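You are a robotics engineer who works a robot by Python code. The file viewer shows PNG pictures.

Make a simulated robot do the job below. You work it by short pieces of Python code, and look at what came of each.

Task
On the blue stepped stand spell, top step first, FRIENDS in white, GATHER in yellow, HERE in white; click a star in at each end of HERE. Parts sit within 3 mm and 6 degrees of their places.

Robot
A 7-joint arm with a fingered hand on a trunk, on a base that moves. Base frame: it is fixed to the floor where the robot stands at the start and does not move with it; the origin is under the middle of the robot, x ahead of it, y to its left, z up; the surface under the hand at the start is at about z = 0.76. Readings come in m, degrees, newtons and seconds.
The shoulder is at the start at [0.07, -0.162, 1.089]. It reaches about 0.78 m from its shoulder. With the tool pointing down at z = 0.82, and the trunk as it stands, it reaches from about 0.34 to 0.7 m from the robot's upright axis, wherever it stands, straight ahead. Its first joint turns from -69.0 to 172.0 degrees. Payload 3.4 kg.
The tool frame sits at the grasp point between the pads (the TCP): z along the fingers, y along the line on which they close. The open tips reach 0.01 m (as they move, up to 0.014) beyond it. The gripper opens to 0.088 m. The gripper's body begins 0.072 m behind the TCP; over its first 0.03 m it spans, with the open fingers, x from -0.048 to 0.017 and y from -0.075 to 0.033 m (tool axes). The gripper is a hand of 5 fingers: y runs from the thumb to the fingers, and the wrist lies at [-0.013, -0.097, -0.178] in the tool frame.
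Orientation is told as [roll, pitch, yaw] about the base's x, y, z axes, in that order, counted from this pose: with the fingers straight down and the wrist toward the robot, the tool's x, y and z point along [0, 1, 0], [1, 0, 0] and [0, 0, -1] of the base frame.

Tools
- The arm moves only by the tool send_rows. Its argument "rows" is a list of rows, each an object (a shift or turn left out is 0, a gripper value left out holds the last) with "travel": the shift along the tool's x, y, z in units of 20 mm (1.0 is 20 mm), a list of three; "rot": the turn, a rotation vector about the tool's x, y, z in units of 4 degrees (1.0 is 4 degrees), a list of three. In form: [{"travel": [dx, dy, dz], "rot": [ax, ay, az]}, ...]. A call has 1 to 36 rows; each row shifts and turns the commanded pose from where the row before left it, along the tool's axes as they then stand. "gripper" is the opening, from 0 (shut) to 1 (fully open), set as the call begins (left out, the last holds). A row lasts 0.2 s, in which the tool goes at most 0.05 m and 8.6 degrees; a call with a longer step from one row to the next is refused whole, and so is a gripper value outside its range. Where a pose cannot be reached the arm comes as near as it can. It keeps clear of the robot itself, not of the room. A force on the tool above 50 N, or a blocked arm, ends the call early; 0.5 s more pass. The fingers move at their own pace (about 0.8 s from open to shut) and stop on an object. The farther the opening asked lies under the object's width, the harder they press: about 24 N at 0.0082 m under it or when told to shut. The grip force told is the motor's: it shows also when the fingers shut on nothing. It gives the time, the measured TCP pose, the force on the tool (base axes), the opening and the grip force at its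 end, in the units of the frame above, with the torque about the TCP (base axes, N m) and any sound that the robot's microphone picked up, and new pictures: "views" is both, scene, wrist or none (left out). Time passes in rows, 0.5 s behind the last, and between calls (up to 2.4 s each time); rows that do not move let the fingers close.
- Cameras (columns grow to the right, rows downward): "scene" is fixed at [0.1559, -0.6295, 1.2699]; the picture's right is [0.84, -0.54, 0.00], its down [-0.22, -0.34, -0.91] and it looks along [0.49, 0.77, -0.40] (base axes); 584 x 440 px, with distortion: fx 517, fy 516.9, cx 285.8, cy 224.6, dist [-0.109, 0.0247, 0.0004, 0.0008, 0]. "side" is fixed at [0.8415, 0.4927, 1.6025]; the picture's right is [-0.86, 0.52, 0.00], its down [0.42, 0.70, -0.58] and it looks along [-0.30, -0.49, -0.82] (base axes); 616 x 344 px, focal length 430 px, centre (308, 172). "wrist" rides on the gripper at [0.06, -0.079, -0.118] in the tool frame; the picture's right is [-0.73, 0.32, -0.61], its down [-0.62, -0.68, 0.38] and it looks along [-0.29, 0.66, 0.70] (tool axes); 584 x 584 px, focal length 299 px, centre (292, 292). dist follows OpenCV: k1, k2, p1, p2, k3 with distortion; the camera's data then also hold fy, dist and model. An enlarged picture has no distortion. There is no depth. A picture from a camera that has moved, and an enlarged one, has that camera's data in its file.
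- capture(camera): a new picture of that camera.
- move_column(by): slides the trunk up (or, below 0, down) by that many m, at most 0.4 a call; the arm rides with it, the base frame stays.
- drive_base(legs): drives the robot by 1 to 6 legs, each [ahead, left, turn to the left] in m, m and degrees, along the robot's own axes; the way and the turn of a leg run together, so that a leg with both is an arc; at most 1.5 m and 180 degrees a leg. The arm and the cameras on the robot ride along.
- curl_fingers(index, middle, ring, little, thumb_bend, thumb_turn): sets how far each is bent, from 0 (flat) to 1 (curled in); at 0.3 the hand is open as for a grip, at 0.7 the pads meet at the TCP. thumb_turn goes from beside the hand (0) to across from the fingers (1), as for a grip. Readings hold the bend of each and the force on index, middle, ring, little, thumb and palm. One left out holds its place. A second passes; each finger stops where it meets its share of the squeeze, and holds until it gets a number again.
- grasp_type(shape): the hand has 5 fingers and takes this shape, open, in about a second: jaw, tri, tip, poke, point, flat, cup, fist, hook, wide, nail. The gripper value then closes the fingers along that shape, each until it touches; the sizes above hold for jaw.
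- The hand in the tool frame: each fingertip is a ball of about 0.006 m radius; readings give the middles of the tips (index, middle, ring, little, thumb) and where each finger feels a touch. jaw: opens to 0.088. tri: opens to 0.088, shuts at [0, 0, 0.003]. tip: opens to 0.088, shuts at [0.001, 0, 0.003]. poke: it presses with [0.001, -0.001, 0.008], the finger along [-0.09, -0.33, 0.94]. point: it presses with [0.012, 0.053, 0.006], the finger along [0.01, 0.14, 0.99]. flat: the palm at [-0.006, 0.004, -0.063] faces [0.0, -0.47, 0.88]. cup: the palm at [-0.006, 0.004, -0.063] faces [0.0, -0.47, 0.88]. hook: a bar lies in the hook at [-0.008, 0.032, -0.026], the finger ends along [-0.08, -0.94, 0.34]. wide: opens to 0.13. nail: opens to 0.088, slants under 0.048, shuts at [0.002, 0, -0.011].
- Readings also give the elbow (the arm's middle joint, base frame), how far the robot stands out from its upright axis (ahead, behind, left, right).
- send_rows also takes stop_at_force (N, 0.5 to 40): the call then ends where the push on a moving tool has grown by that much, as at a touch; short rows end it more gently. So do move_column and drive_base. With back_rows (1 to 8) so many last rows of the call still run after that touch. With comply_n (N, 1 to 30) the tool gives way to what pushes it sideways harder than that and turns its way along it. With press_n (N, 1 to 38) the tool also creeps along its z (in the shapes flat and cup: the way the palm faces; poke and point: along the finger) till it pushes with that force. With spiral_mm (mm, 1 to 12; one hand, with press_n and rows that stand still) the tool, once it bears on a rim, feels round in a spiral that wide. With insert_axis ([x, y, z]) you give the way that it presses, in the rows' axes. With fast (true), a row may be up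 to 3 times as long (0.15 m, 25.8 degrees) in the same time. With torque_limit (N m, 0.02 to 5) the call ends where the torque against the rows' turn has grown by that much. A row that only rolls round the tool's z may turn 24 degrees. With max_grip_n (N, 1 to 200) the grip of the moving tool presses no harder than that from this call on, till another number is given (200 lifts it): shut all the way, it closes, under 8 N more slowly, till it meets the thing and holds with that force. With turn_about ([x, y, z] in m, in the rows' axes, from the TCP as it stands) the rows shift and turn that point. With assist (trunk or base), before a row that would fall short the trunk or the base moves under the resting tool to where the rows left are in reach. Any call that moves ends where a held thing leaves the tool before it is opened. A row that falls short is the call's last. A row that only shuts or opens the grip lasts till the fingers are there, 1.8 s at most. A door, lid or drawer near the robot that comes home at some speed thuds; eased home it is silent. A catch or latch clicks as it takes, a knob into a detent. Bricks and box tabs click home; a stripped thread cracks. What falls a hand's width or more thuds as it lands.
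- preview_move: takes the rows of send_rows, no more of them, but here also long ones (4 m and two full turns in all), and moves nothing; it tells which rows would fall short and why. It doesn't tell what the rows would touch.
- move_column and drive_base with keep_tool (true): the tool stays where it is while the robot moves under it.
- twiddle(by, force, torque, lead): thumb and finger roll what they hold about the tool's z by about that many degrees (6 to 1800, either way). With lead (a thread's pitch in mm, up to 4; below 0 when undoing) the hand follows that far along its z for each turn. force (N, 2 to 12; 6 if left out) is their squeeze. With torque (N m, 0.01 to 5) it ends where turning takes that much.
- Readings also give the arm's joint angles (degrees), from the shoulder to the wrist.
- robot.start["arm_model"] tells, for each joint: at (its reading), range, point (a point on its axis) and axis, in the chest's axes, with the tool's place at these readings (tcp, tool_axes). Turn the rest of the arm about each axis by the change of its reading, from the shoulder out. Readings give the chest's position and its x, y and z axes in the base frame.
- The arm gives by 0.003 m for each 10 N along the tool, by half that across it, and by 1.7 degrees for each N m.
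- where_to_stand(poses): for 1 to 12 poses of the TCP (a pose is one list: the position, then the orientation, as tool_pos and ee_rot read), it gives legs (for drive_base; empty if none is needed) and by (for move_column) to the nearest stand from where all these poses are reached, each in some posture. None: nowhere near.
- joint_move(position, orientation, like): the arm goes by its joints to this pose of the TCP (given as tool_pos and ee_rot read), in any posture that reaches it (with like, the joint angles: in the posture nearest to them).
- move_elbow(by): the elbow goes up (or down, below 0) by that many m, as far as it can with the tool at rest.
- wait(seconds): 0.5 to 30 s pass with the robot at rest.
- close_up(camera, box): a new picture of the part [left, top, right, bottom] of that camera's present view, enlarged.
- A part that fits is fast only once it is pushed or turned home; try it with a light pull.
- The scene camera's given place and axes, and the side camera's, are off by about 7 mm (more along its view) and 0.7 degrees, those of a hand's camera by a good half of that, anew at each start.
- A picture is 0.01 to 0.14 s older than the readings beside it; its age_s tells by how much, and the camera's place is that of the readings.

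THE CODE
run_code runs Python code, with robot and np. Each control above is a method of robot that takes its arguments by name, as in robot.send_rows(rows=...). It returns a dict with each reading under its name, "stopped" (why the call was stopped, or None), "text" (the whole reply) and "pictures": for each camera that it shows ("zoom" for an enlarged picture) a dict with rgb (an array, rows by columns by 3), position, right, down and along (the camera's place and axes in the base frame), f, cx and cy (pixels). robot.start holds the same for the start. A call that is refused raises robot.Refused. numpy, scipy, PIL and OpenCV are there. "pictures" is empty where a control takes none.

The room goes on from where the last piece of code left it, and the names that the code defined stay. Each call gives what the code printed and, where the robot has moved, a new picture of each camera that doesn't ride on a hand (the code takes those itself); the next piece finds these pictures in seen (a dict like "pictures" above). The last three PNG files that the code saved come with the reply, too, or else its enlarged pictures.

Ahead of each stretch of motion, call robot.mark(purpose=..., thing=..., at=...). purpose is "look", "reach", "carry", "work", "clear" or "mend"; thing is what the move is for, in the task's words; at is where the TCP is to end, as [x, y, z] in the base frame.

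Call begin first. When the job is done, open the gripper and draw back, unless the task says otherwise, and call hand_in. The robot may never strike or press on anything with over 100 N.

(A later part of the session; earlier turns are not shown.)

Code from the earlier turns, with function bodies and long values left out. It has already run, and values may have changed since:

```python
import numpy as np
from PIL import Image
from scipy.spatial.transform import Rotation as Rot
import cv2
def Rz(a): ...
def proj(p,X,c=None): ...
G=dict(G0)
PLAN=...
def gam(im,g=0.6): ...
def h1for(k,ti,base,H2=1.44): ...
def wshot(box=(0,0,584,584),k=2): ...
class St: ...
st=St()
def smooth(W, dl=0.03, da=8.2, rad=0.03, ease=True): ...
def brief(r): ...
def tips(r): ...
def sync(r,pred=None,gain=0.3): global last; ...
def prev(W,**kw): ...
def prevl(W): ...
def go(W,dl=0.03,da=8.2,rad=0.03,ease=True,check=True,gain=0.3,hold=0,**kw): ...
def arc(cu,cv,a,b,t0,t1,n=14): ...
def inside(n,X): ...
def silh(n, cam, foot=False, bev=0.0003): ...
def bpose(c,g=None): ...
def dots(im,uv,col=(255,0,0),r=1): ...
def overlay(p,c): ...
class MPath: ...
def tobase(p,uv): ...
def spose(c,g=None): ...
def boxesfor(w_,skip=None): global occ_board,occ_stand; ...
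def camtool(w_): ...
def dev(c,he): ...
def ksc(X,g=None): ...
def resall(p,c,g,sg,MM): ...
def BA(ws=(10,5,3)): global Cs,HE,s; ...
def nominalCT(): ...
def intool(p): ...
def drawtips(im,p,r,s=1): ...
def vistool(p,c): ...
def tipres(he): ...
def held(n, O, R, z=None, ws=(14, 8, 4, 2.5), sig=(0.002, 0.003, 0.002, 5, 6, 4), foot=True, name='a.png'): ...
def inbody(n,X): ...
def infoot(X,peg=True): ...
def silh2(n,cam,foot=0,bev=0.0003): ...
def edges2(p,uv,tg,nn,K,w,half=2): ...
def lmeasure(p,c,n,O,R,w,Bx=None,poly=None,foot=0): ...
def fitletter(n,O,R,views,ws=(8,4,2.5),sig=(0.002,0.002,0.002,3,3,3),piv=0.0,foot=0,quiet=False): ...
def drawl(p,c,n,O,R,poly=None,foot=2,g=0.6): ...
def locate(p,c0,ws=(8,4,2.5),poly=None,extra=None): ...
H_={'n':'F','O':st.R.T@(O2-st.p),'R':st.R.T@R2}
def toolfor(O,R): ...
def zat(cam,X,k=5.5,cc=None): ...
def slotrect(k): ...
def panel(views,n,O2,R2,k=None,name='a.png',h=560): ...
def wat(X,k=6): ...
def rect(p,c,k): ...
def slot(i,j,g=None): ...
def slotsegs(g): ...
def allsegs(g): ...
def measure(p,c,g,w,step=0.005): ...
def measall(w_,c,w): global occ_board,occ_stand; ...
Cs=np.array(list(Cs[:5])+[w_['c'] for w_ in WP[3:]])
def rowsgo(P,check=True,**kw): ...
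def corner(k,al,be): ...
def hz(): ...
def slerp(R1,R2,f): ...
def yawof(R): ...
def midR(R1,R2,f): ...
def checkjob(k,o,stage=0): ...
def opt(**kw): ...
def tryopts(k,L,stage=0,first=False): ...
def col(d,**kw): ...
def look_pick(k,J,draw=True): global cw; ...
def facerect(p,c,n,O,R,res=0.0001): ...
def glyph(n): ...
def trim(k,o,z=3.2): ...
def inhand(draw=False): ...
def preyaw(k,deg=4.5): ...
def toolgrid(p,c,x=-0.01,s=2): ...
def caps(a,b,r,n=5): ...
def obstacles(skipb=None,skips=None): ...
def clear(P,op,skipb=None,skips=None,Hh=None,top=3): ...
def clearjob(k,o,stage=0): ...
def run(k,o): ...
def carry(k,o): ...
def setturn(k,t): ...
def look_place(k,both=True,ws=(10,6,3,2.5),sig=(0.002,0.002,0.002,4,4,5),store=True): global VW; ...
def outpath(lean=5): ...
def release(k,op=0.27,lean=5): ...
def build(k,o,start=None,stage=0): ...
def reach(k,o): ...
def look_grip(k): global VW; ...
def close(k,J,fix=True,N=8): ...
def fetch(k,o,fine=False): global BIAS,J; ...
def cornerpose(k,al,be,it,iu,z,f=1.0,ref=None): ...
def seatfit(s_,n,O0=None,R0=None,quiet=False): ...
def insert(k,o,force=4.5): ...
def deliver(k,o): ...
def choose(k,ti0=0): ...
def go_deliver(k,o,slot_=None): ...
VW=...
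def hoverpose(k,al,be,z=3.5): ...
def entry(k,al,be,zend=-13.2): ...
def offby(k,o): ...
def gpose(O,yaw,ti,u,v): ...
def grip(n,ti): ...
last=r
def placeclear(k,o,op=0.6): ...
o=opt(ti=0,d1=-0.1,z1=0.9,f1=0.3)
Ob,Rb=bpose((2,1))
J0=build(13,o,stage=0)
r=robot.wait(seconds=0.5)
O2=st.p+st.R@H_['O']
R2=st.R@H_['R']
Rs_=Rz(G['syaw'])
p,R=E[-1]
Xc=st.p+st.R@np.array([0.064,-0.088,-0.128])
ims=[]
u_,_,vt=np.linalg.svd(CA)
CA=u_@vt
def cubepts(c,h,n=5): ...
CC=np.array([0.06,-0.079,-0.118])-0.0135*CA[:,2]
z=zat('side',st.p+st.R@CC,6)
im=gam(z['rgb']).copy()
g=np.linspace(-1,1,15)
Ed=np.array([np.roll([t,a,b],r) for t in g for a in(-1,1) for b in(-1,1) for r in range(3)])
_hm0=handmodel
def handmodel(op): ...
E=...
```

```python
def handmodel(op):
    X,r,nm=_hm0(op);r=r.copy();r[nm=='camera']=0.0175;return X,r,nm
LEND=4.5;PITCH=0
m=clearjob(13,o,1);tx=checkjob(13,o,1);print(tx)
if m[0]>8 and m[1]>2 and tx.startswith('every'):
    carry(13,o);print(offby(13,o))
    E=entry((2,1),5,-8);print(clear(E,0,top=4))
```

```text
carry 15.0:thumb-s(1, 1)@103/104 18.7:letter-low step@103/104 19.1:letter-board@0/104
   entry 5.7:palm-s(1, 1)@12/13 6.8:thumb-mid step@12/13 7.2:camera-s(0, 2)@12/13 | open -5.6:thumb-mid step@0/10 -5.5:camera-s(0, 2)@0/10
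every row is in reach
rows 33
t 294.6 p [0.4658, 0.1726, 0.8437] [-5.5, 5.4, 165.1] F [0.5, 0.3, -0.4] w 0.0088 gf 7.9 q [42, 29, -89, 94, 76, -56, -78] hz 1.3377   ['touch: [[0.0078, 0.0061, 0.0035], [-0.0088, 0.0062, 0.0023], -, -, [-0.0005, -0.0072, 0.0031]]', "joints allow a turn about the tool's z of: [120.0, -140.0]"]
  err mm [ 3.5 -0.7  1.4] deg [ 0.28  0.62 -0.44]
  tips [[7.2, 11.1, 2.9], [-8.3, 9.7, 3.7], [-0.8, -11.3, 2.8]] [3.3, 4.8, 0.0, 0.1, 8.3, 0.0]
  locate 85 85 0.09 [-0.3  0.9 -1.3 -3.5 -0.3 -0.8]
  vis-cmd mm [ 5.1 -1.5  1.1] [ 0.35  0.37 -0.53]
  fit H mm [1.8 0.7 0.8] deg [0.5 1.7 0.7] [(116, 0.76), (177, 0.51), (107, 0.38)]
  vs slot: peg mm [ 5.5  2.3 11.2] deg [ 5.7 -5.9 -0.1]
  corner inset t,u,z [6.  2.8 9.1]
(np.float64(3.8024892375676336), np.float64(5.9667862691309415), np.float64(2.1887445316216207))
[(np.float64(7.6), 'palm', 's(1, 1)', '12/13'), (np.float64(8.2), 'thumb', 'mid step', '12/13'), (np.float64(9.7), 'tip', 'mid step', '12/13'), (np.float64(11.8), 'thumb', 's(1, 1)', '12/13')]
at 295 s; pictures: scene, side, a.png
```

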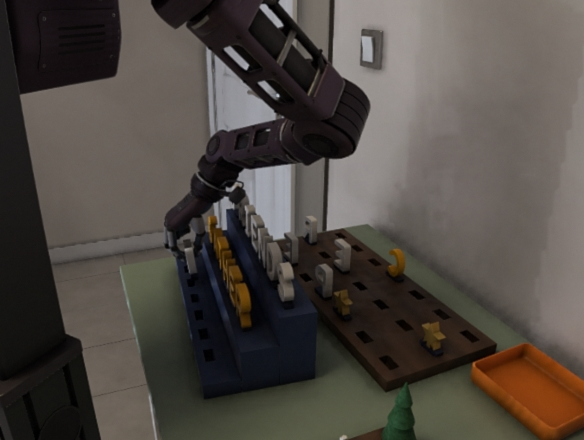

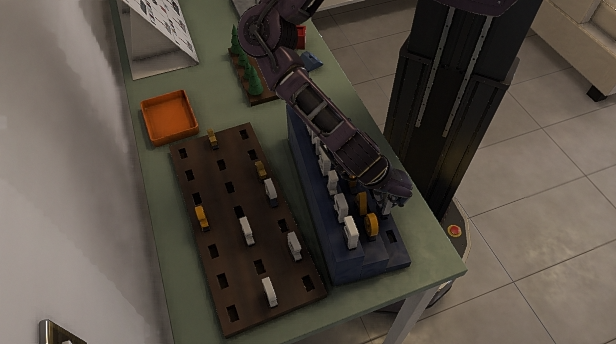

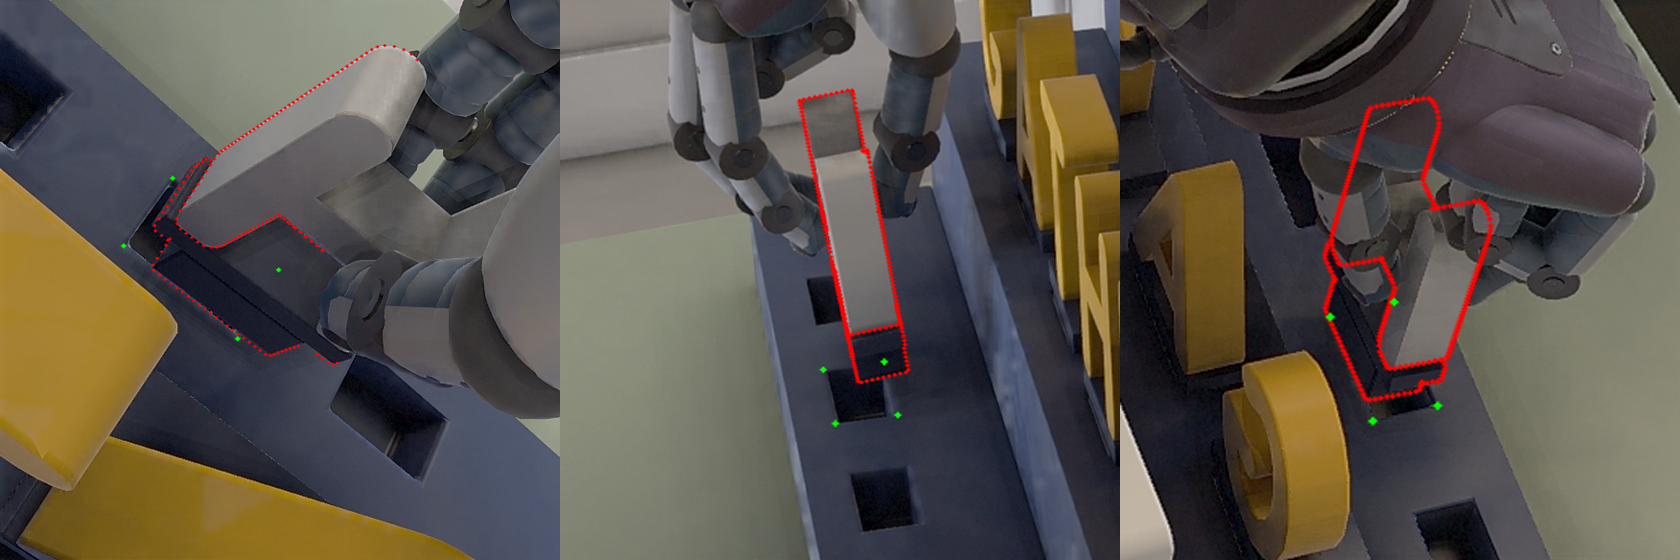

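```python
trim(13,o);d,z,a=offby(13,o);print(d,z,a)
Image.open('a.png').resize((1260,420)).save('b.png')
if d<2.5: ok=insert(13,o)
```

```text
t 295.8 p [0.4597, 0.176, 0.8378] [-4.9, 7.7, 165.2] F [0.3, -0.1, -0.9] w 0.0088 gf 7.5 q [42, 27, -90, 94, 72, -56, -74] hz 1.3377   ['touch: [[0.0078, 0.0068, 0.003], [-0.0081, 0.0069, 0.0029], -, -, [-0.001, -0.007, 0.0026]]', "joints allow a turn about the tool's z of: [120.0, -140.0]"]
  err mm [-2.6  1.9  0.3] deg [-0.04 -0.04  0.51]
  locate 84 84 0.06 [ 0.5  0.3 -0.6 -0.6  1.   1.4]
  vis-cmd mm [-0.5 -0.3 -0.2] [-0.03  0.03  0.44]
  fit H mm [-0.4  0.1 -0.4] deg [-0.2  0.   0.3] [(116, 0.48), (248, 0.32), (108, 0.19)]
  vs slot: peg mm [0.9 2.  4.7] deg [ 4.8 -7.9  0.4]
  corner inset t,u,z [1.5 2.4 2.6]
0.9598962205564588 -0.4726181350404035 0.760479108356663
t 299.1 p [0.4609, 0.1764, 0.8191] [-0.3, 4.3, 164.8] F [0.1, -0.1, 0.2] w 0.009 gf 8.0 q [41, 24, -89, 84, 80, -59, -81] hz 1.3377   ['touch: [[0.0079, 0.0062, 0.0028], [-0.0076, 0.0066, 0.0018], -, -, [0.0006, -0.007, 0.0028]]', "joints allow a turn about the tool's z of: [140.0, -140.0]"]
  err mm [-3.7  1.3 -0.8] deg [ 0.05 -0.24 -0.23]
  tips [[7.2, 11.1, 2.9], [-7.2, 9.3, 2.1], [-0.3, -11.1, 2.7]] [2.9, 5.0, 0.0, 0.0, 8.1, 0.0]
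  fit H mm [0.5 0.3 0.6] deg [ 0.9  0.2 -1.1] [(213, 0.38), (100, 0.28)]
  seat H (2, 1) mm [-0.2  0.3 -0. ] deg [ 0.9 -4.3 -1. ]
  seated
at 299 s; pictures: scene, side, b.png, a.png
```

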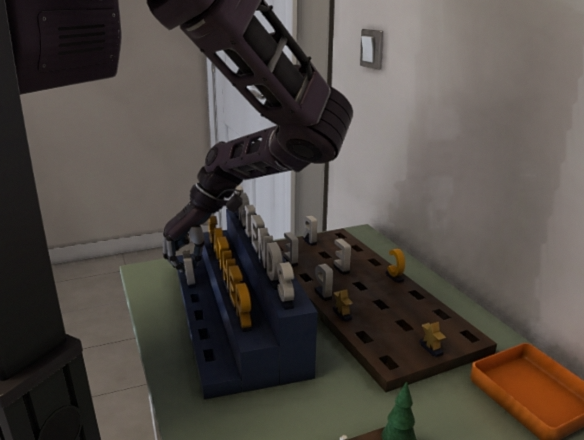

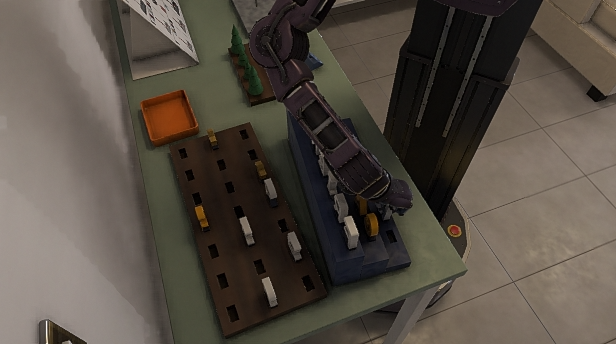

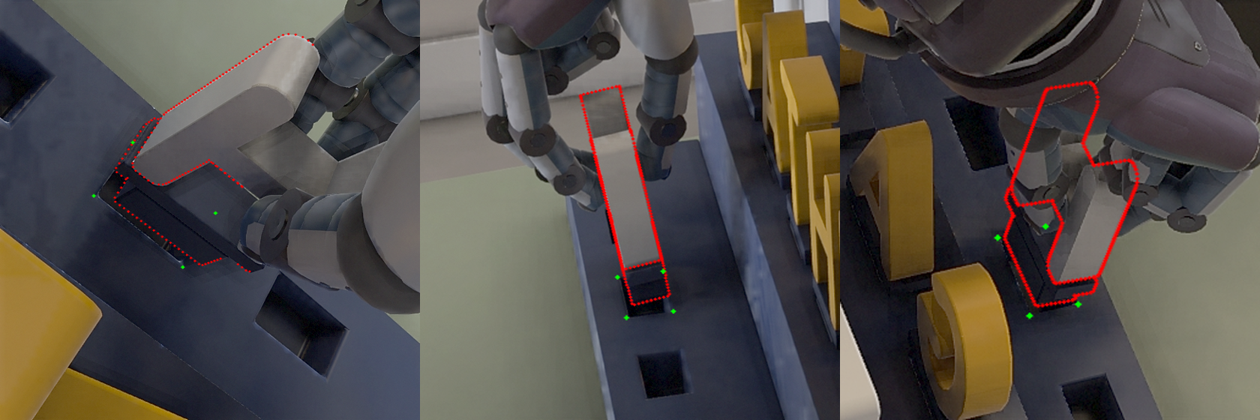

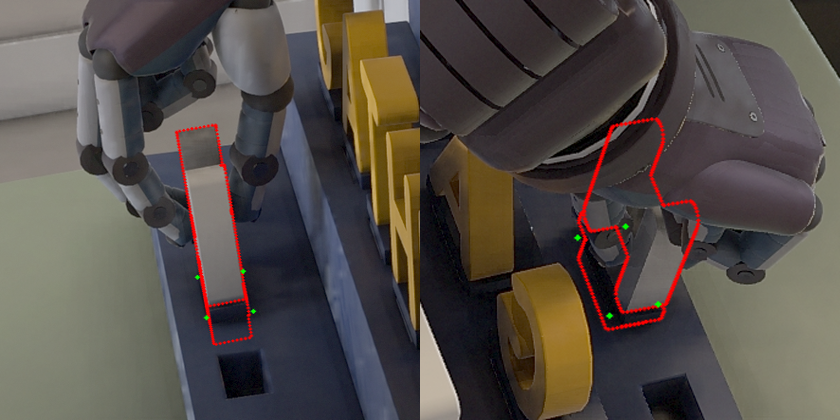

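```python
release(13,op=0.26,lean=3)
V,O2,R2,d,a=seatfit((2,1),'H');panel(V,'H',O2,R2,(2,1),h=420)
LEND=3
for ti in (0,5,10):
    print(ti,placeclear(14,opt(ti=ti)))
    for d1,d2 in ((0,0),):
        tx=checkjob(14,opt(ti=ti,d1=d1,d2=d2,z1=0.9,f1=0.3));print('   ',tx[:150])
```

```text
t 302.4 p [0.4613, 0.1754, 0.9579] [-0.3, 7.2, 164.7] F [-0.1, 0.5, 0.3] w 0.0247 gf 0.0 q [55, 31, -88, 112, 81, -69, -58] hz 1.3373   ["joints allow a turn about the tool's z of: [90.0, -150.0]"]
  err mm [-3.3  0.3 -0.1] deg [ 0.15 -0.17 -0.32]
  fit H mm [-0.4  0.1 -0.8] deg [ 0.3 -0.2 -0.6] [(163, 0.3), (211, 0.32)]
  seat H (2, 1) mm [-0.4  0.1 -0.8] deg [ 0.3 -0.2 -0.6]
0 pick 8.4:flange-s(0, 1) 12.3:camera-s(0, 0) | entry 14.2:thumb-s(1, 2) 21.0:tip-s(2, 1) | out 12.4:thumb-s(1, 2) 17.8:tip-mid step 19.3:tip-s(1, 2)
    every row is in reach
5 pick 9.0:flange-s(0, 1) 10.7:flange-s(0, 2) | entry 14.2:thumb-s(1, 2) 20.3:ring-s(2, 1) | out 12.4:thumb-s(1, 2) 17.8:tip-mid step 19.3:tip-s(1, 2)
    every row is in reach
10 pick 8.9:flange-s(0, 2) 10.0:flange-s(0, 1) | entry 14.2:thumb-s(1, 2) 17.8:ring-s(2, 1) | out 12.4:thumb-s(1, 2) 17.8:ring-s(2, 1) 17.8:tip-mid step
    every row is in reach
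at 302 s; pictures: scene, side, a.png
```

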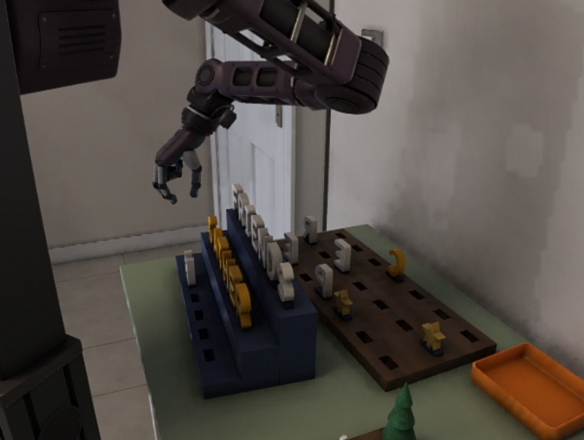

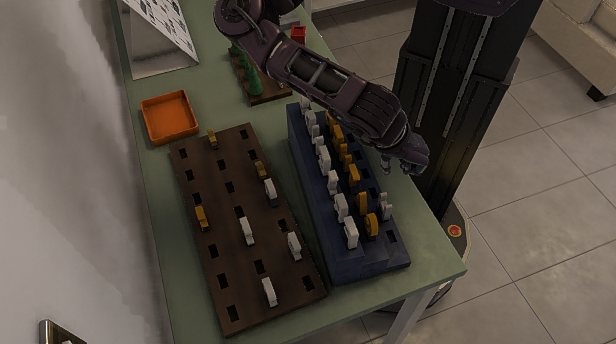

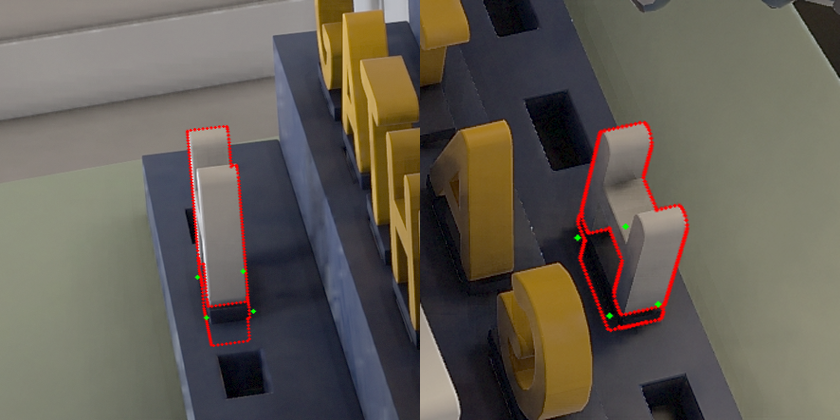

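```python
PITCH=2
o=opt(ti=3,z1=0.9,f1=0.3);print(checkjob(14,o));m=clearjob(14,o)
J=build(14,o);print([ (p.round(3).tolist(),round(yawof(R))) for p,R in J['reach']],[ (p.round(3).tolist(),round(yawof(R))) for p,R in J['carry']])
if m[0]>9 and m[1]>8: fetch(14,o)
```

```text
every row is in reach
   reach 14.1:flange-s(0, 1)@76/77 17.3:flange-s(0, 2)@76/77 18.4:camera-s(0, 0)@76/77
   carry 15.0:letter-s(2, 1)@96/100 18.3:letter-board@0/100 18.7:letter-low step@99/100
   entry 15.7:thumb-s(1, 2)@12/13 21.0:tip-s(2, 1)@12/13 21.3:ring-s(2, 1)@12/13 | open 7.2:thumb-s(1, 2)@0/10 12.2:tip-mid step@0/10
[([0.465, 0.175, 0.965], 165), ([0.569, 0.161, 0.988], 78), ([0.675, 0.147, 0.93], -8), ([0.675, 0.147, 0.868], -8), ([0.675, 0.147, 0.838], -8)] [([0.674, 0.147, 0.9], -8), ([0.674, 0.147, 1.027], 43), ([0.556, 0.132, 1.027], 103), ([0.438, 0.116, 1.027], 163), ([0.438, 0.116, 0.863], 163)]
   clearance [(14.1, 'flange', 's(0, 1)', '90/91'), (17.3, 'flange', 's(0, 2)', '90/91')]
t 307.7 p [0.6733, 0.1482, 0.8396] [3.1, 1.9, -8.6] F [-0.2, 0.3, -0.2] w 0.0347 gf 0.0 q [63, 26, -120, 87, 26, -70, 136] hz 1.3375   ["joints allow a turn about the tool's z of: [100.0, -170.0]"]
  err mm [-1.7  1.5  1.5] deg [ 0.08 -0.11 -0.17]
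  locate 148 266 0.28 [ 0.4 -1.6 -0.4 -1.1 -2.4 -0.8]
  vis-cmd mm [-1.2  0.3  1.2] [ 0.06  0.04 -0.1 ]
  off grasp (t,left,up) mm [-0.9  0.3  1.8]
t 309.2 p [0.6742, 0.1494, 0.8372] [3.1, 1.9, -8.6] F [0.0, 0.3, 0.4] w 0.0095 gf 1.8 q [63, 26, -119, 87, 26, -69, 136] hz 1.3374   ['mean force: [0.24, 0.05, 0.07]', 'touch: [[0.0078, 0.0009, 0.0039], [-0.0071, 0.0004, 0.0035], -, -, [0.0002, -0.0138, 0.0017]]', "joints allow a turn about the tool's z of: [100.0, -160.0]"]
  err mm [ 0.2  2.2 -0.9] deg [ 0.08 -0.11 -0.17]
  tips [[8.2, 6.4, 4.3], [-6.8, 6.5, 3.3], [-0.3, -19.8, 2.3]] [0.6, 0.7, 0.1, 0.0, 1.1, 0.0]
  locate 153 270 0.27 [ 1.9 -0.2 -1.2 -1.3 -0.9  0.8]
  vis-cmd mm [-0.2  1.3  0.5]
  fit E mm [0.4 0.2 0. ] deg [ 0.2 -1.4  1.4] [(128, 0.33), (92, 0.19), (132, 0.27)]
  tips on letter (u,v) [[7.7, 54.8], [-7.3, 54.9], [-0.1, 58.2]]
at 309 s; pictures: scene, side, a.png
```

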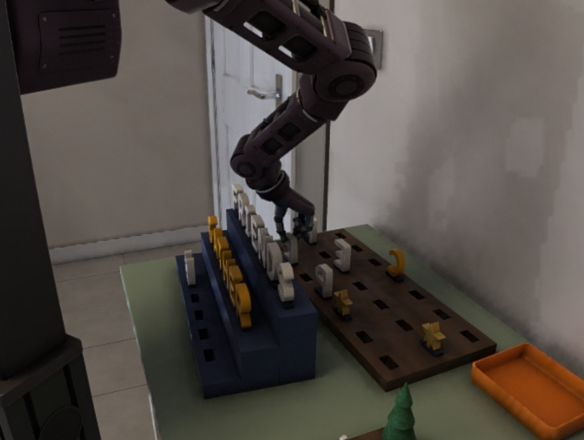

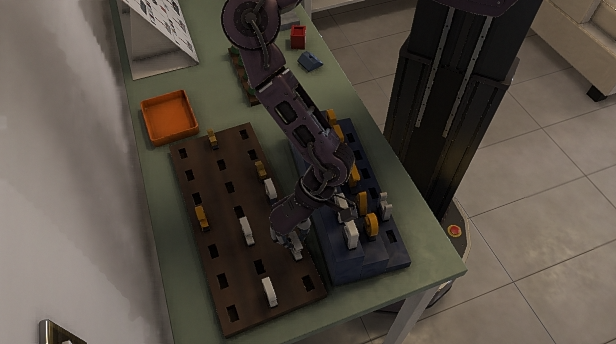

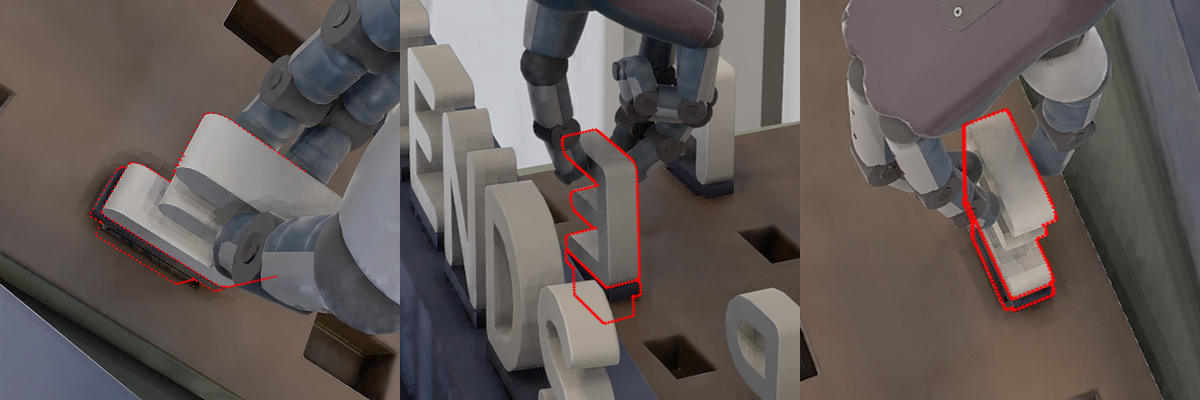

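```python
r=robot.wait(seconds=0.5);brief(r);tips(r);look_grip(14)
Ob,Rb=bpose((0,1));O2=st.p+st.R@H_['O'];R2=st.R@H_['R']
print('letter vs board',(Rb.T@(O2-Ob)*1000).round(1),Rot.from_matrix(Rb.T@R2).as_rotvec(degrees=True).round(1));print(np.round(H_['R'],3),H_['O']*1000)
```

```text
t 309.7 p [0.6742, 0.1494, 0.8371] [3.1, 1.9, -8.6] F [0.1, 0.2, 0.7] w 0.0083 gf 7.7 q [63, 26, -119, 87, 26, -69, 136] hz 1.3374   ['mean force: [0.3, -0.34, 0.64]', 'touch: [[0.0066, 0.0026, 0.0041], [-0.0078, 0.0037, 0.0023], -, -, [0.0004, -0.0112, 0.0015]]']
  tips [[6.2, 6.9, 3.8], [-8.2, 6.5, 2.7], [-0.4, -15.7, 1.5]] [3.7, 3.6, 0.0, 0.0, 7.0, 0.0]
  locate 155 271 0.26 [ 1.9 -0.2 -1.2 -1.3 -0.6  0.6]
  vis-cmd mm [ 0.1 -0.  -0.1]
  fit E mm [ 0.6 -0.8  0.3] deg [-1.3 -2.9  1.2] [(135, 0.43), (87, 0.26), (134, 0.26)]
  tips on letter (u,v) [[8.2, 54.5], [-6.9, 55.0], [0.3, 57.4]]
letter vs board [ 0.6 -0.8  0.3] [-1.3  0.7  1.2]
[[-0.027 -0.999  0.031]
 [-0.999  0.026 -0.047]
 [ 0.046 -0.033 -0.998]] [-1.9223 -0.4813 58.8843]
at 310 s; pictures: scene, side, a.png
```

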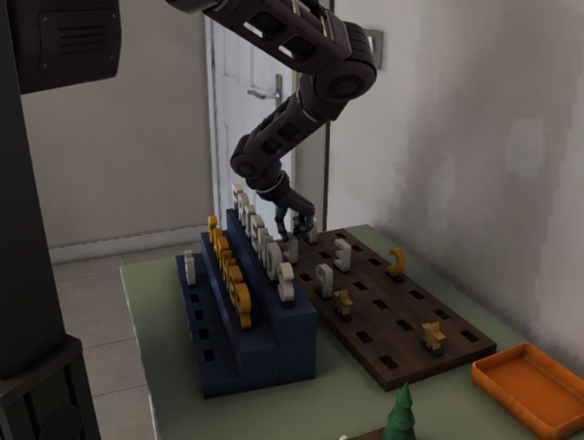

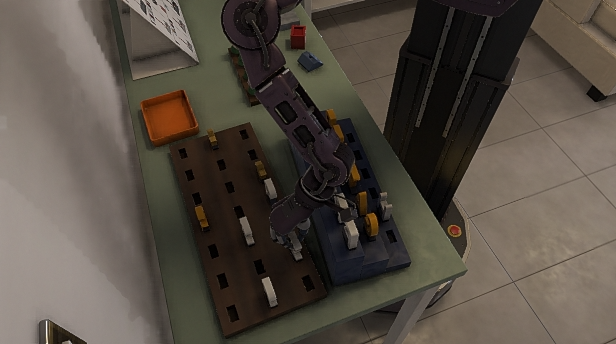

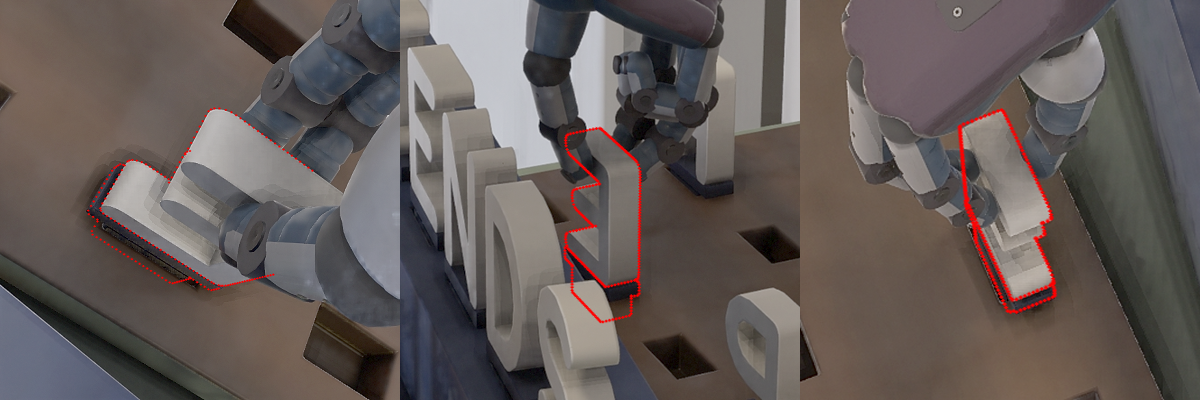

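```python
PITCH=0
def deliver(k,o,tr=2.8):
    carry(k,o)
    if last['stopped']: return False
    Image.open('a.png').resize((1260,420)).save('b.png')
    d,z,a=offby(k,o);print('  off',round(d,1),round(z,1),round(a,1))
    if d>9 or a>9 or z<-2: return False
    if d>tr or a>4:
        trim(k,o);d,z,a=offby(k,o);print('  off',round(d,1),round(z,1),round(a,1));Image.open('a.png').resize((1260,420)).save('b.png')
        if d>3.5: return False
    E=entry(PLAN[k][2],o['al'],o['be']);cl=clear(E,0,top=1)[0];print('  entry clearance',cl)
    if cl[0]<2: return False
    return insert(k,o)
ok=go_deliver(14,o);print(ok)
```

```text
carry 15.1:letter-s(2, 1)@96/100 17.6:letter-board@0/100 18.6:letter-low step@99/100
   entry 17.4:thumb-s(1, 2)@12/13 22.6:tip-s(2, 1)@12/13 22.8:ring-s(2, 1)@12/13 | open 8.8:thumb-s(1, 2)@0/10 13.4:tip-mid step@0/10
rows 32
t 316.4 p [0.4347, 0.114, 0.8604] [-3.2, 10.5, 161.5] F [0.2, -0.5, 0.4] w 0.0075 gf 8.0 q [66, 29, -128, 112, 62, -33, -40] hz 1.3386   ['touch: [[0.0067, 0.0013, 0.0044], [-0.0083, 0.0015, 0.003], -, -, [-0.0008, -0.0124, 0.0015]]', "joints allow a turn about the tool's z of: [160.0, -130.0]"]
  err mm [-0.3 -1.2 -2.7] deg [-0.28  0.1   0.3 ]
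  tips [[7.0, 4.4, 4.3], [-8.4, 5.9, 3.2], [-1.6, -16.1, 2.1]] [3.8, 3.6, 0.0, 0.0, 7.6, 0.0]
  locate 196 196 0.15 [ 1.3  2.3 -1.8 -0.1  2.6  3.2]
  vis-cmd mm [ 2.4 -2.8 -2.7] [-0.28  0.27  0.09]
  fit E mm [ 0.6  0.6 -0.1] deg [ 0.3 -3.2  2. ] [(136, 0.84), (280, 0.17), (142, 0.32)]
  vs slot: peg mm [ 6.9 -0.4  7.1] deg [  4.8 -11.1   1.7]
  corner inset t,u,z [ 8.  -0.1  4.6]
  off 5.9 1.9 3.7
t 317.2 p [0.4344, 0.1179, 0.8592] [-3.9, 7.3, 159.4] F [-0.3, -0.1, 0.2] w 0.0075 gf 8.3 q [64, 31, -125, 111, 66, -31, -46] hz 1.3369   ['touch: [[0.0071, 0.0012, 0.0045], [-0.0084, 0.0024, 0.0026], -, -, [-0.0011, -0.0119, 0.0017]]', "joints allow a turn about the tool's z of: [160.0, -140.0]"]
  err mm [-2.3  2.3 -0.4] deg [ 0.52 -0.39  0.06]
  locate 192 192 0.19 [-0.3  1.7 -2.4 -2.   2.2  0.3]
  vis-cmd mm [0.4 0.2 0.4] [ 0.57 -0.14  0.09]
  fit E mm [ 0.2 -0.   0.2] deg [-0.1 -0.1  0.1] [(133, 0.87), (253, 0.28), (130, 0.22)]
  vs slot: peg mm [2.2 3.3 6.1] deg [ 5.5 -8.  -0.3]
  corner inset t,u,z [2.7 3.9 3.8]
  off 1.0 0.9 0.5
  entry clearance (np.float64(15.5), 'thumb', 's(1, 2)', '12/13')
t 320.2 p [0.4396, 0.1184, 0.843] [2.3, 2.6, 160.0] F [-0.1, 0.8, 2.0] w 0.0093 gf 8.0 q [61, 30, -122, 100, 90, -34, -67] hz 1.3383   ['touch: [[0.0079, 0.0008, 0.0031], [-0.0084, 0.0019, 0.0031], -, -, [-0.0001, -0.0125, 0.0025]]', "joints allow a turn about the tool's z of: [150.0, -140.0]"]
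  err mm [-2.6  0.5  0.6] deg [-0.36 -0.1  -0.05]
  tips [[8.2, 5.3, 3.2], [-8.4, 5.9, 3.2], [0.2, -16.0, 1.8]] [4.4, 3.5, 0.0, 0.0, 8.1, 0.0]
  fit E mm [-0.1 -0.6  1. ] deg [ 1.3  0.4 -0.1] [(186, 0.18), (98, 0.26)]
  seat E (2, 2) mm [-0.5 -0.6  0.1] deg [ 1.3 -2.6 -0.1]
  seated
True
at 320 s; pictures: scene, side, b.png, a.png
```

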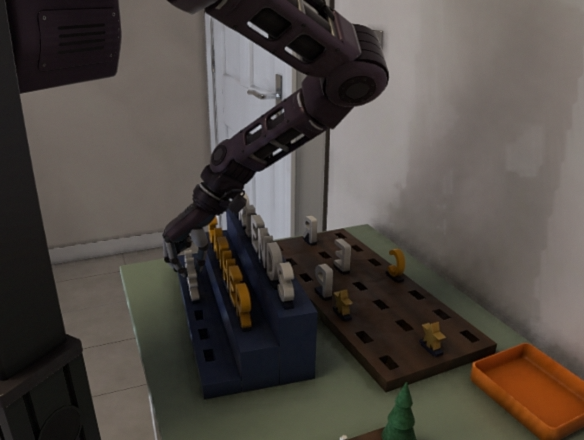

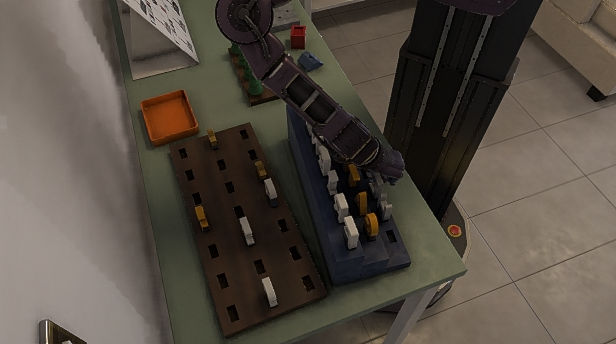

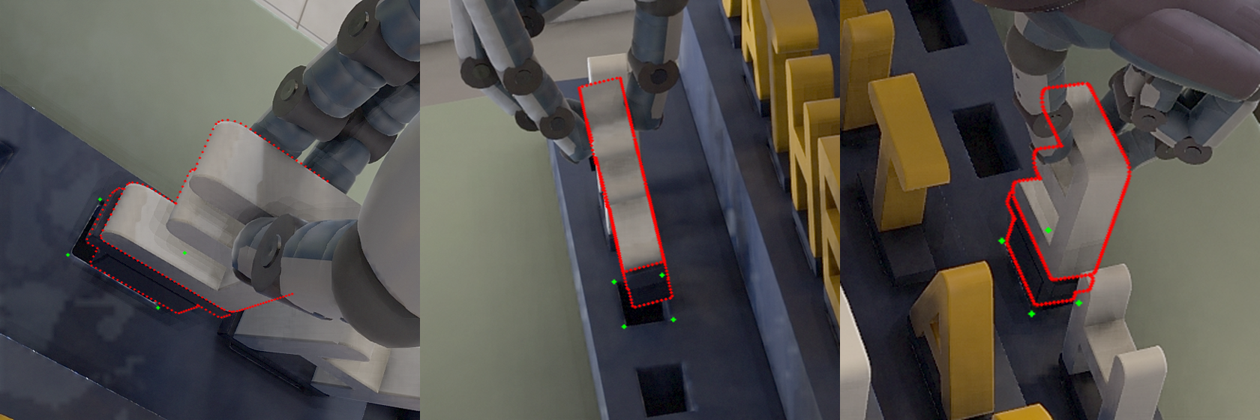

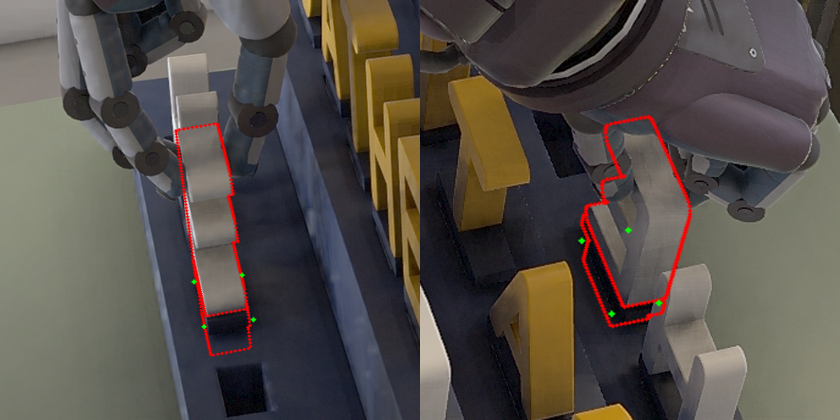

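```python
release(14,op=0.37,lean=3)
V,O2,R2,d,a=seatfit((2,2),'E');panel(V,'E',O2,R2,(2,2),h=420)
for d1,d2 in ((0,0),(0,0.05),(0,0.08),(0,0.1)):
    for ti in (0,8):
        tx=checkjob(15,opt(ti=ti,d1=d1,d2=d2,z1=0.9,f1=0.3));print(d1,d2,ti,tx[:110])
for d1,d2 in ((0.08,0),(0.1,0),(0.11,0)):
    for ti in (0,8):
        tx=checkjob(16,opt(ti=ti,d1=d1,d2=d2,z1=0.9,f1=0.3));print(16,d1,d2,ti,tx[:110])
```

```text
t 323.4 p [0.4352, 0.1183, 0.9569] [2.2, 5.7, 160.1] F [0.1, -0.1, 0.4] w 0.033 gf 0.0 q [76, 35, -119, 123, 82, -43, -45] hz 1.3382   ["joints allow a turn about the tool's z of: [80.0, -160.0]"]
  err mm [-7.   0.4 -1.1] deg [-0.47 -0.17  0.04]
  fit E mm [-0.5 -0.5 -0.6] deg [-0.1  0.  -0.1] [(194, 0.17), (133, 0.19)]
  seat E (2, 2) mm [-0.5 -0.5 -0.6] deg [-0.1  0.  -0.1]
0 0 0 would fall short: row 10 (row 10: joint 4 at its end (1 is at the shoulder); short by 0.018 m and 5.0 degrees;
0 0 8 every row is in reach
0 0.05 0 every row is in reach
0 0.05 8 every row is in reach
0 0.08 0 every row is in reach
0 0.08 8 every row is in reach
0 0.1 0 every row is in reach
0 0.1 8 every row is in reach
16 0.08 0 0 every row is in reach
16 0.08 0 8 every row is in reach
16 0.1 0 0 every row is in reach
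16 0.1 0 8 every row is in reach
16 0.11 0 0 every row is in reach
16 0.11 0 8 every row is in reach
at 323 s; pictures: scene, side, a.png
```

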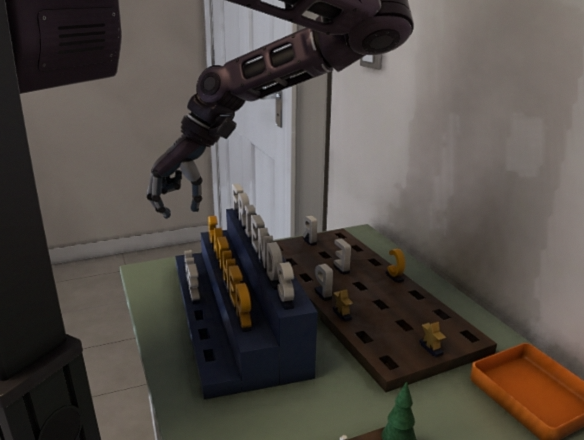

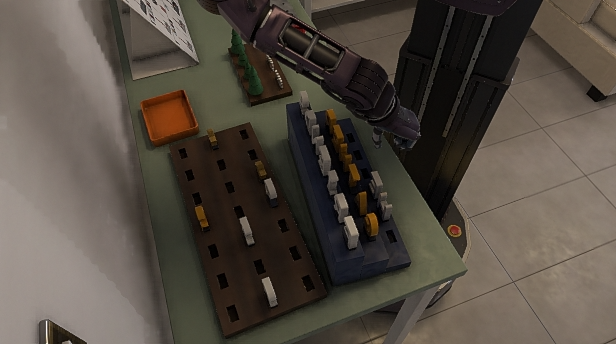

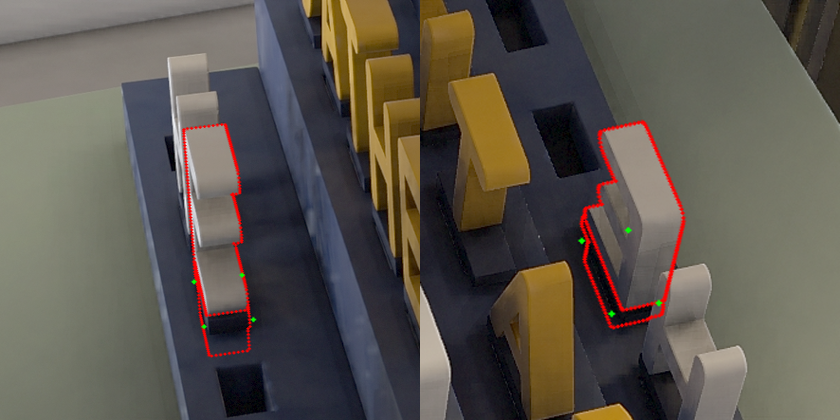

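```python
o=opt(ti=4,d2=0.1,z1=0.9,f1=0.3);print(checkjob(15,o));m=clearjob(15,o)
if m[0]>9 and m[1]>8:
    fetch(15,o)
    if last['gripper_force']<6:
        r=robot.wait(seconds=0.5);brief(r);tips(r);look_grip(15)
```

```text
every row is in reach
   reach 35.1:tip-s(0, 1)@21/80 35.7:tip-s(0, 2)@17/80 40.8:tip-s(0, 0)@31/80
   carry 15.0:letter-s(2, 2)@98/101 18.3:letter-board@0/101 18.6:letter-low step@100/101
   entry 14.2:thumb-s(1, 3)@12/13 18.6:tip-s(2, 2)@12/13 19.6:ring-s(2, 2)@12/13 | open 5.6:thumb-s(1, 3)@0/10 11.5:tip-mid step@0/10
   clearance [(35.1, 'tip', 's(0, 1)', '30/89'), (35.7, 'tip', 's(0, 2)', '26/89')]
t 328.6 p [0.7644, 0.2045, 0.8359] [4.4, 0.2, -8.4] F [0.2, 0.2, -0.2] w 0.0337 gf 0.0 q [48, 17, -81, 55, 16, -61, 102] hz 1.3383   ["joints allow a turn about the tool's z of: [30.0, -100.0]"]
  err mm [ 2.6  2.7 -1.7] deg [0.42 0.14 0.03]
  locate 51 93 0.09 [ 0.7 -0.  -0.9  1.9 -0.7  0.5]
  vis-cmd mm [ 0.3 -0.5  1.2] [ 0.08 -0.08 -0.03]
  off grasp (t,left,up) mm [ 3.6  2.2 -0.5]
t 330.1 p [0.7615, 0.2013, 0.8369] [3.7, 0.0, -8.4] F [-0.5, 0.2, 0.3] w 0.0086 gf 8.1 q [48, 17, -81, 57, 16, -62, 102] hz 1.3383   ['mean force: [-0.31, 0.06, 0.42]', 'touch: [[0.0077, 0.004, 0.0037], [-0.0075, 0.0037, 0.0024], -, -, [-0.0003, -0.0101, 0.0032]]', "joints allow a turn about the tool's z of: [30.0, -80.0]"]
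  err mm [ 0.7 -1.  -0.7] deg [-0.3   0.04  0.03]
  tips [[7.7, 8.3, 4.5], [-6.9, 8.6, 2.6], [0.1, -15.3, 3.4]] [0.9, 0.8, 0.0, 0.0, 1.7, 0.0]
  locate 64 110 0.17 [ 2.   1.3  1.   2.2 -1.2  4.3]
  vis-cmd mm [ 0.3 -1.9  0.2]
  fit R mm [0.1 1.  0.2] deg [-0.5 -0.8  1.6] [(136, 0.92), (99, 0.57), (130, 0.47)]
  tips on letter (u,v) [[3.0, 54.4], [-11.7, 55.4], [-4.0, 54.9]]
at 330 s; pictures: scene, side, a.png
```

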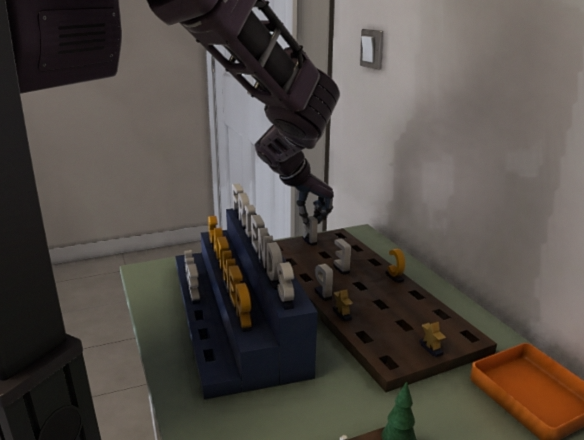

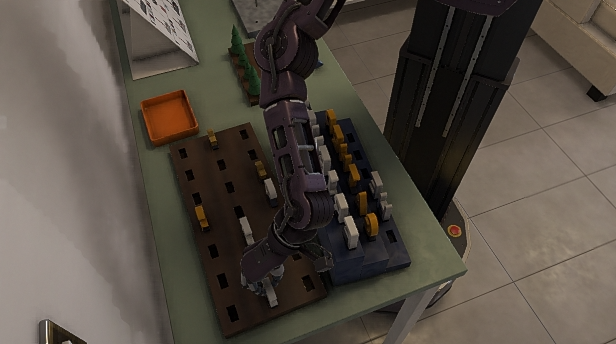

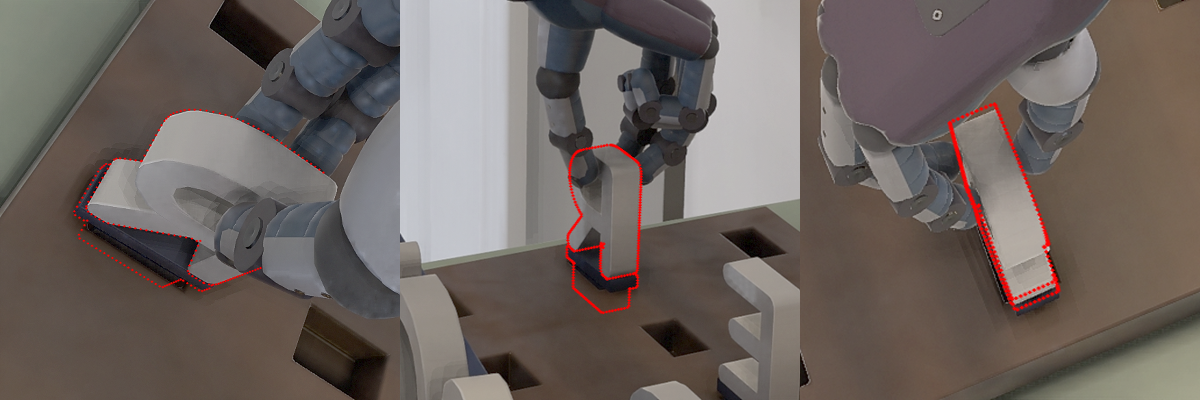

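```python
r=robot.capture(camera='wrist');print([k_ for k_ in r.keys()][:40])
if 'finger forces' not in r: r=robot.wait(seconds=0.5);brief(r)
else: last=r
tips(r);look_grip(15)
if r['finger forces'][4]>5:
    ok=go_deliver(15,o);print(ok)
```

```text
['stopped', 'text', 'taken', 'pictures']
t 330.6 p [0.7613, 0.2014, 0.837] [3.7, 0.0, -8.4] F [0.4, -0.1, 1.1] w 0.0077 gf 7.9 q [48, 17, -81, 57, 16, -63, 102] hz 1.3383   ['mean force: [-0.37, -0.17, 0.51]', 'touch: [[0.0075, 0.0055, 0.002], [-0.0066, 0.0055, 0.0042], -, -, [0.0002, -0.0085, 0.0031]]']
  tips [[6.8, 9.4, 2.4], [-7.6, 9.3, 4.3], [1.4, -12.2, 3.1]] [3.5, 5.0, 0.0, 0.0, 8.2, 0.0]
  locate 64 109 0.17 [ 2.   1.2  1.1  2.  -1.1  4.3]
  vis-cmd mm [-0.2  0.   0.1]
  fit R mm [-0.5  0.6  0.5] deg [-0.6 -2.4 -3.2] [(132, 0.85), (102, 0.48), (241, 0.32)]
  tips on letter (u,v) [[3.7, 54.4], [-11.0, 55.5], [-5.3, 54.3]]
   carry 13.6:letter-s(2, 2)@98/102 18.1:letter-board@0/102 18.7:letter-low step@101/102
   entry 11.6:thumb-s(1, 3)@12/13 18.3:tip-s(2, 2)@12/13 19.8:ring-s(2, 2)@12/13 | open 3.1:thumb-s(1, 3)@0/10 10.0:tip-mid step@0/10
t 331.8 p [0.7598, 0.2038, 0.8624] [3.7, 0.0, -8.4] F [-0.4, 0.4, -0.4] w 0.0074 gf 8.4 q [49, 20, -80, 64, 16, -68, 101] hz 1.3383   ['touch: [[0.0071, 0.0048, 0.0025], [-0.0071, 0.0037, 0.0041], -, -, [0.0004, -0.0081, 0.0028]]', "joints allow a turn about the tool's z of: [40.0, -70.0]"]
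  err mm [-1.1  3.4 -0.6] deg [-0.24  0.17 -0.01]
  tips [[7.6, 9.9, 2.8], [-7.4, 7.5, 2.8], [1.4, -12.2, 3.1]] [3.0, 5.2, 0.1, 0.1, 8.2, 0.1]
t 333.6 p [0.7607, 0.2038, 0.9619] [3.7, 0.0, -8.4] F [-0.1, 0.3, -0.3] w 0.0075 gf 8.6 q [49, 20, -80, 64, 17, -68, 101] hz 1.4388   ['touch: [[0.0067, 0.0052, 0.0028], [-0.0069, 0.0035, 0.0042], -, -, [0.0, -0.008, 0.0029]]']
  err mm [-0.2  3.4 -1.1] deg [-0.24  0.17 -0.01]
  fit R mm [ 0.8  0.1 -0. ] deg [-1.2  0.5  1. ] [(141, 0.35)]
t 339.6 p [0.4237, 0.0665, 0.866] [-2.5, 6.8, 165.1] F [0.2, -0.3, -0.2] w 0.0087 gf 8.0 q [49, 31, -123, 93, 74, -28, -71] hz 1.4376   ['touch: [[0.0087, 0.0053, 0.0033], [-0.0066, 0.0039, 0.0029], -, -, [0.0001, -0.0091, 0.0025]]', "joints allow a turn about the tool's z of: [120.0, -120.0]"]
  err mm [-1.7  0.5  2.7] deg [-0.11  0.22 -0.16]
  tips [[7.6, 8.5, 2.2], [-7.2, 6.9, 2.7], [1.4, -12.2, 3.1]] [2.6, 5.7, 0.0, 0.0, 8.1, 0.0]
  locate 198 198 0.18 [-0.4  1.7 -2.6  0.1  3.7  2.1]
  vis-cmd mm [ 0.6 -1.2  2.8] [-0.03  0.28 -0.2 ]
  fit R mm [-0.3  0.  -0.2] deg [ 0.4  1.9 -2.4] [(134, 0.5), (165, 0.34), (140, 0.36)]
  vs slot: peg mm [ 0.5  1.8 11.5] deg [ 5.4 -5.7 -2.8]
  corner inset t,u,z [0.3 2.6 9.5]
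  off 1.4 6.3 3.4
  entry clearance (np.float64(14.2), 'thumb', 's(1, 3)', '12/13')
t 342.0 p [0.4194, 0.066, 0.8541] [-1.7, 9.3, 167.8] F [-0.2, 0.0, 0.8] w 0.0089 gf 8.4 q [48, 29, -124, 92, 69, -30, -67] hz 1.4375 STOP stopped in row 9: the force on the tool changed by as much as was asked; the commanded pose now lies on the row's line, as far along as the tool got ['touch: [[0.0078, 0.005, 0.0025], [-0.007, 0.0034, 0.0037], -, -, [0.0008, -0.0088, 0.0025]]', "joints allow a turn about the tool's z of: [110.0, -120.0]", "stopped in row 9: the force on the tool changed by as much as was asked; the commanded pose now lies on the row's line, as far along as the tool got"]
  err mm [-10.8  -2.4  12.1] deg [ 3.19 -6.38  0.08]
  tips [[7.6, 8.5, 2.2], [-7.2, 6.9, 2.7], [1.4, -12.2, 3.1]] [2.6, 6.2, 0.0, 0.0, 9.0, 0.0]
  fit R mm [3.7 1.3 1.1] deg [ 1.9 -2.1  0.1] [(167, 0.44), (143, 0.26)]
  seat R (2, 3) mm [ 0.  -0.1 13.5] deg [  6.7 -10.3   0.1]
  NOT SEATED
False
at 342 s; pictures: scene, side, b.png, a.png
```

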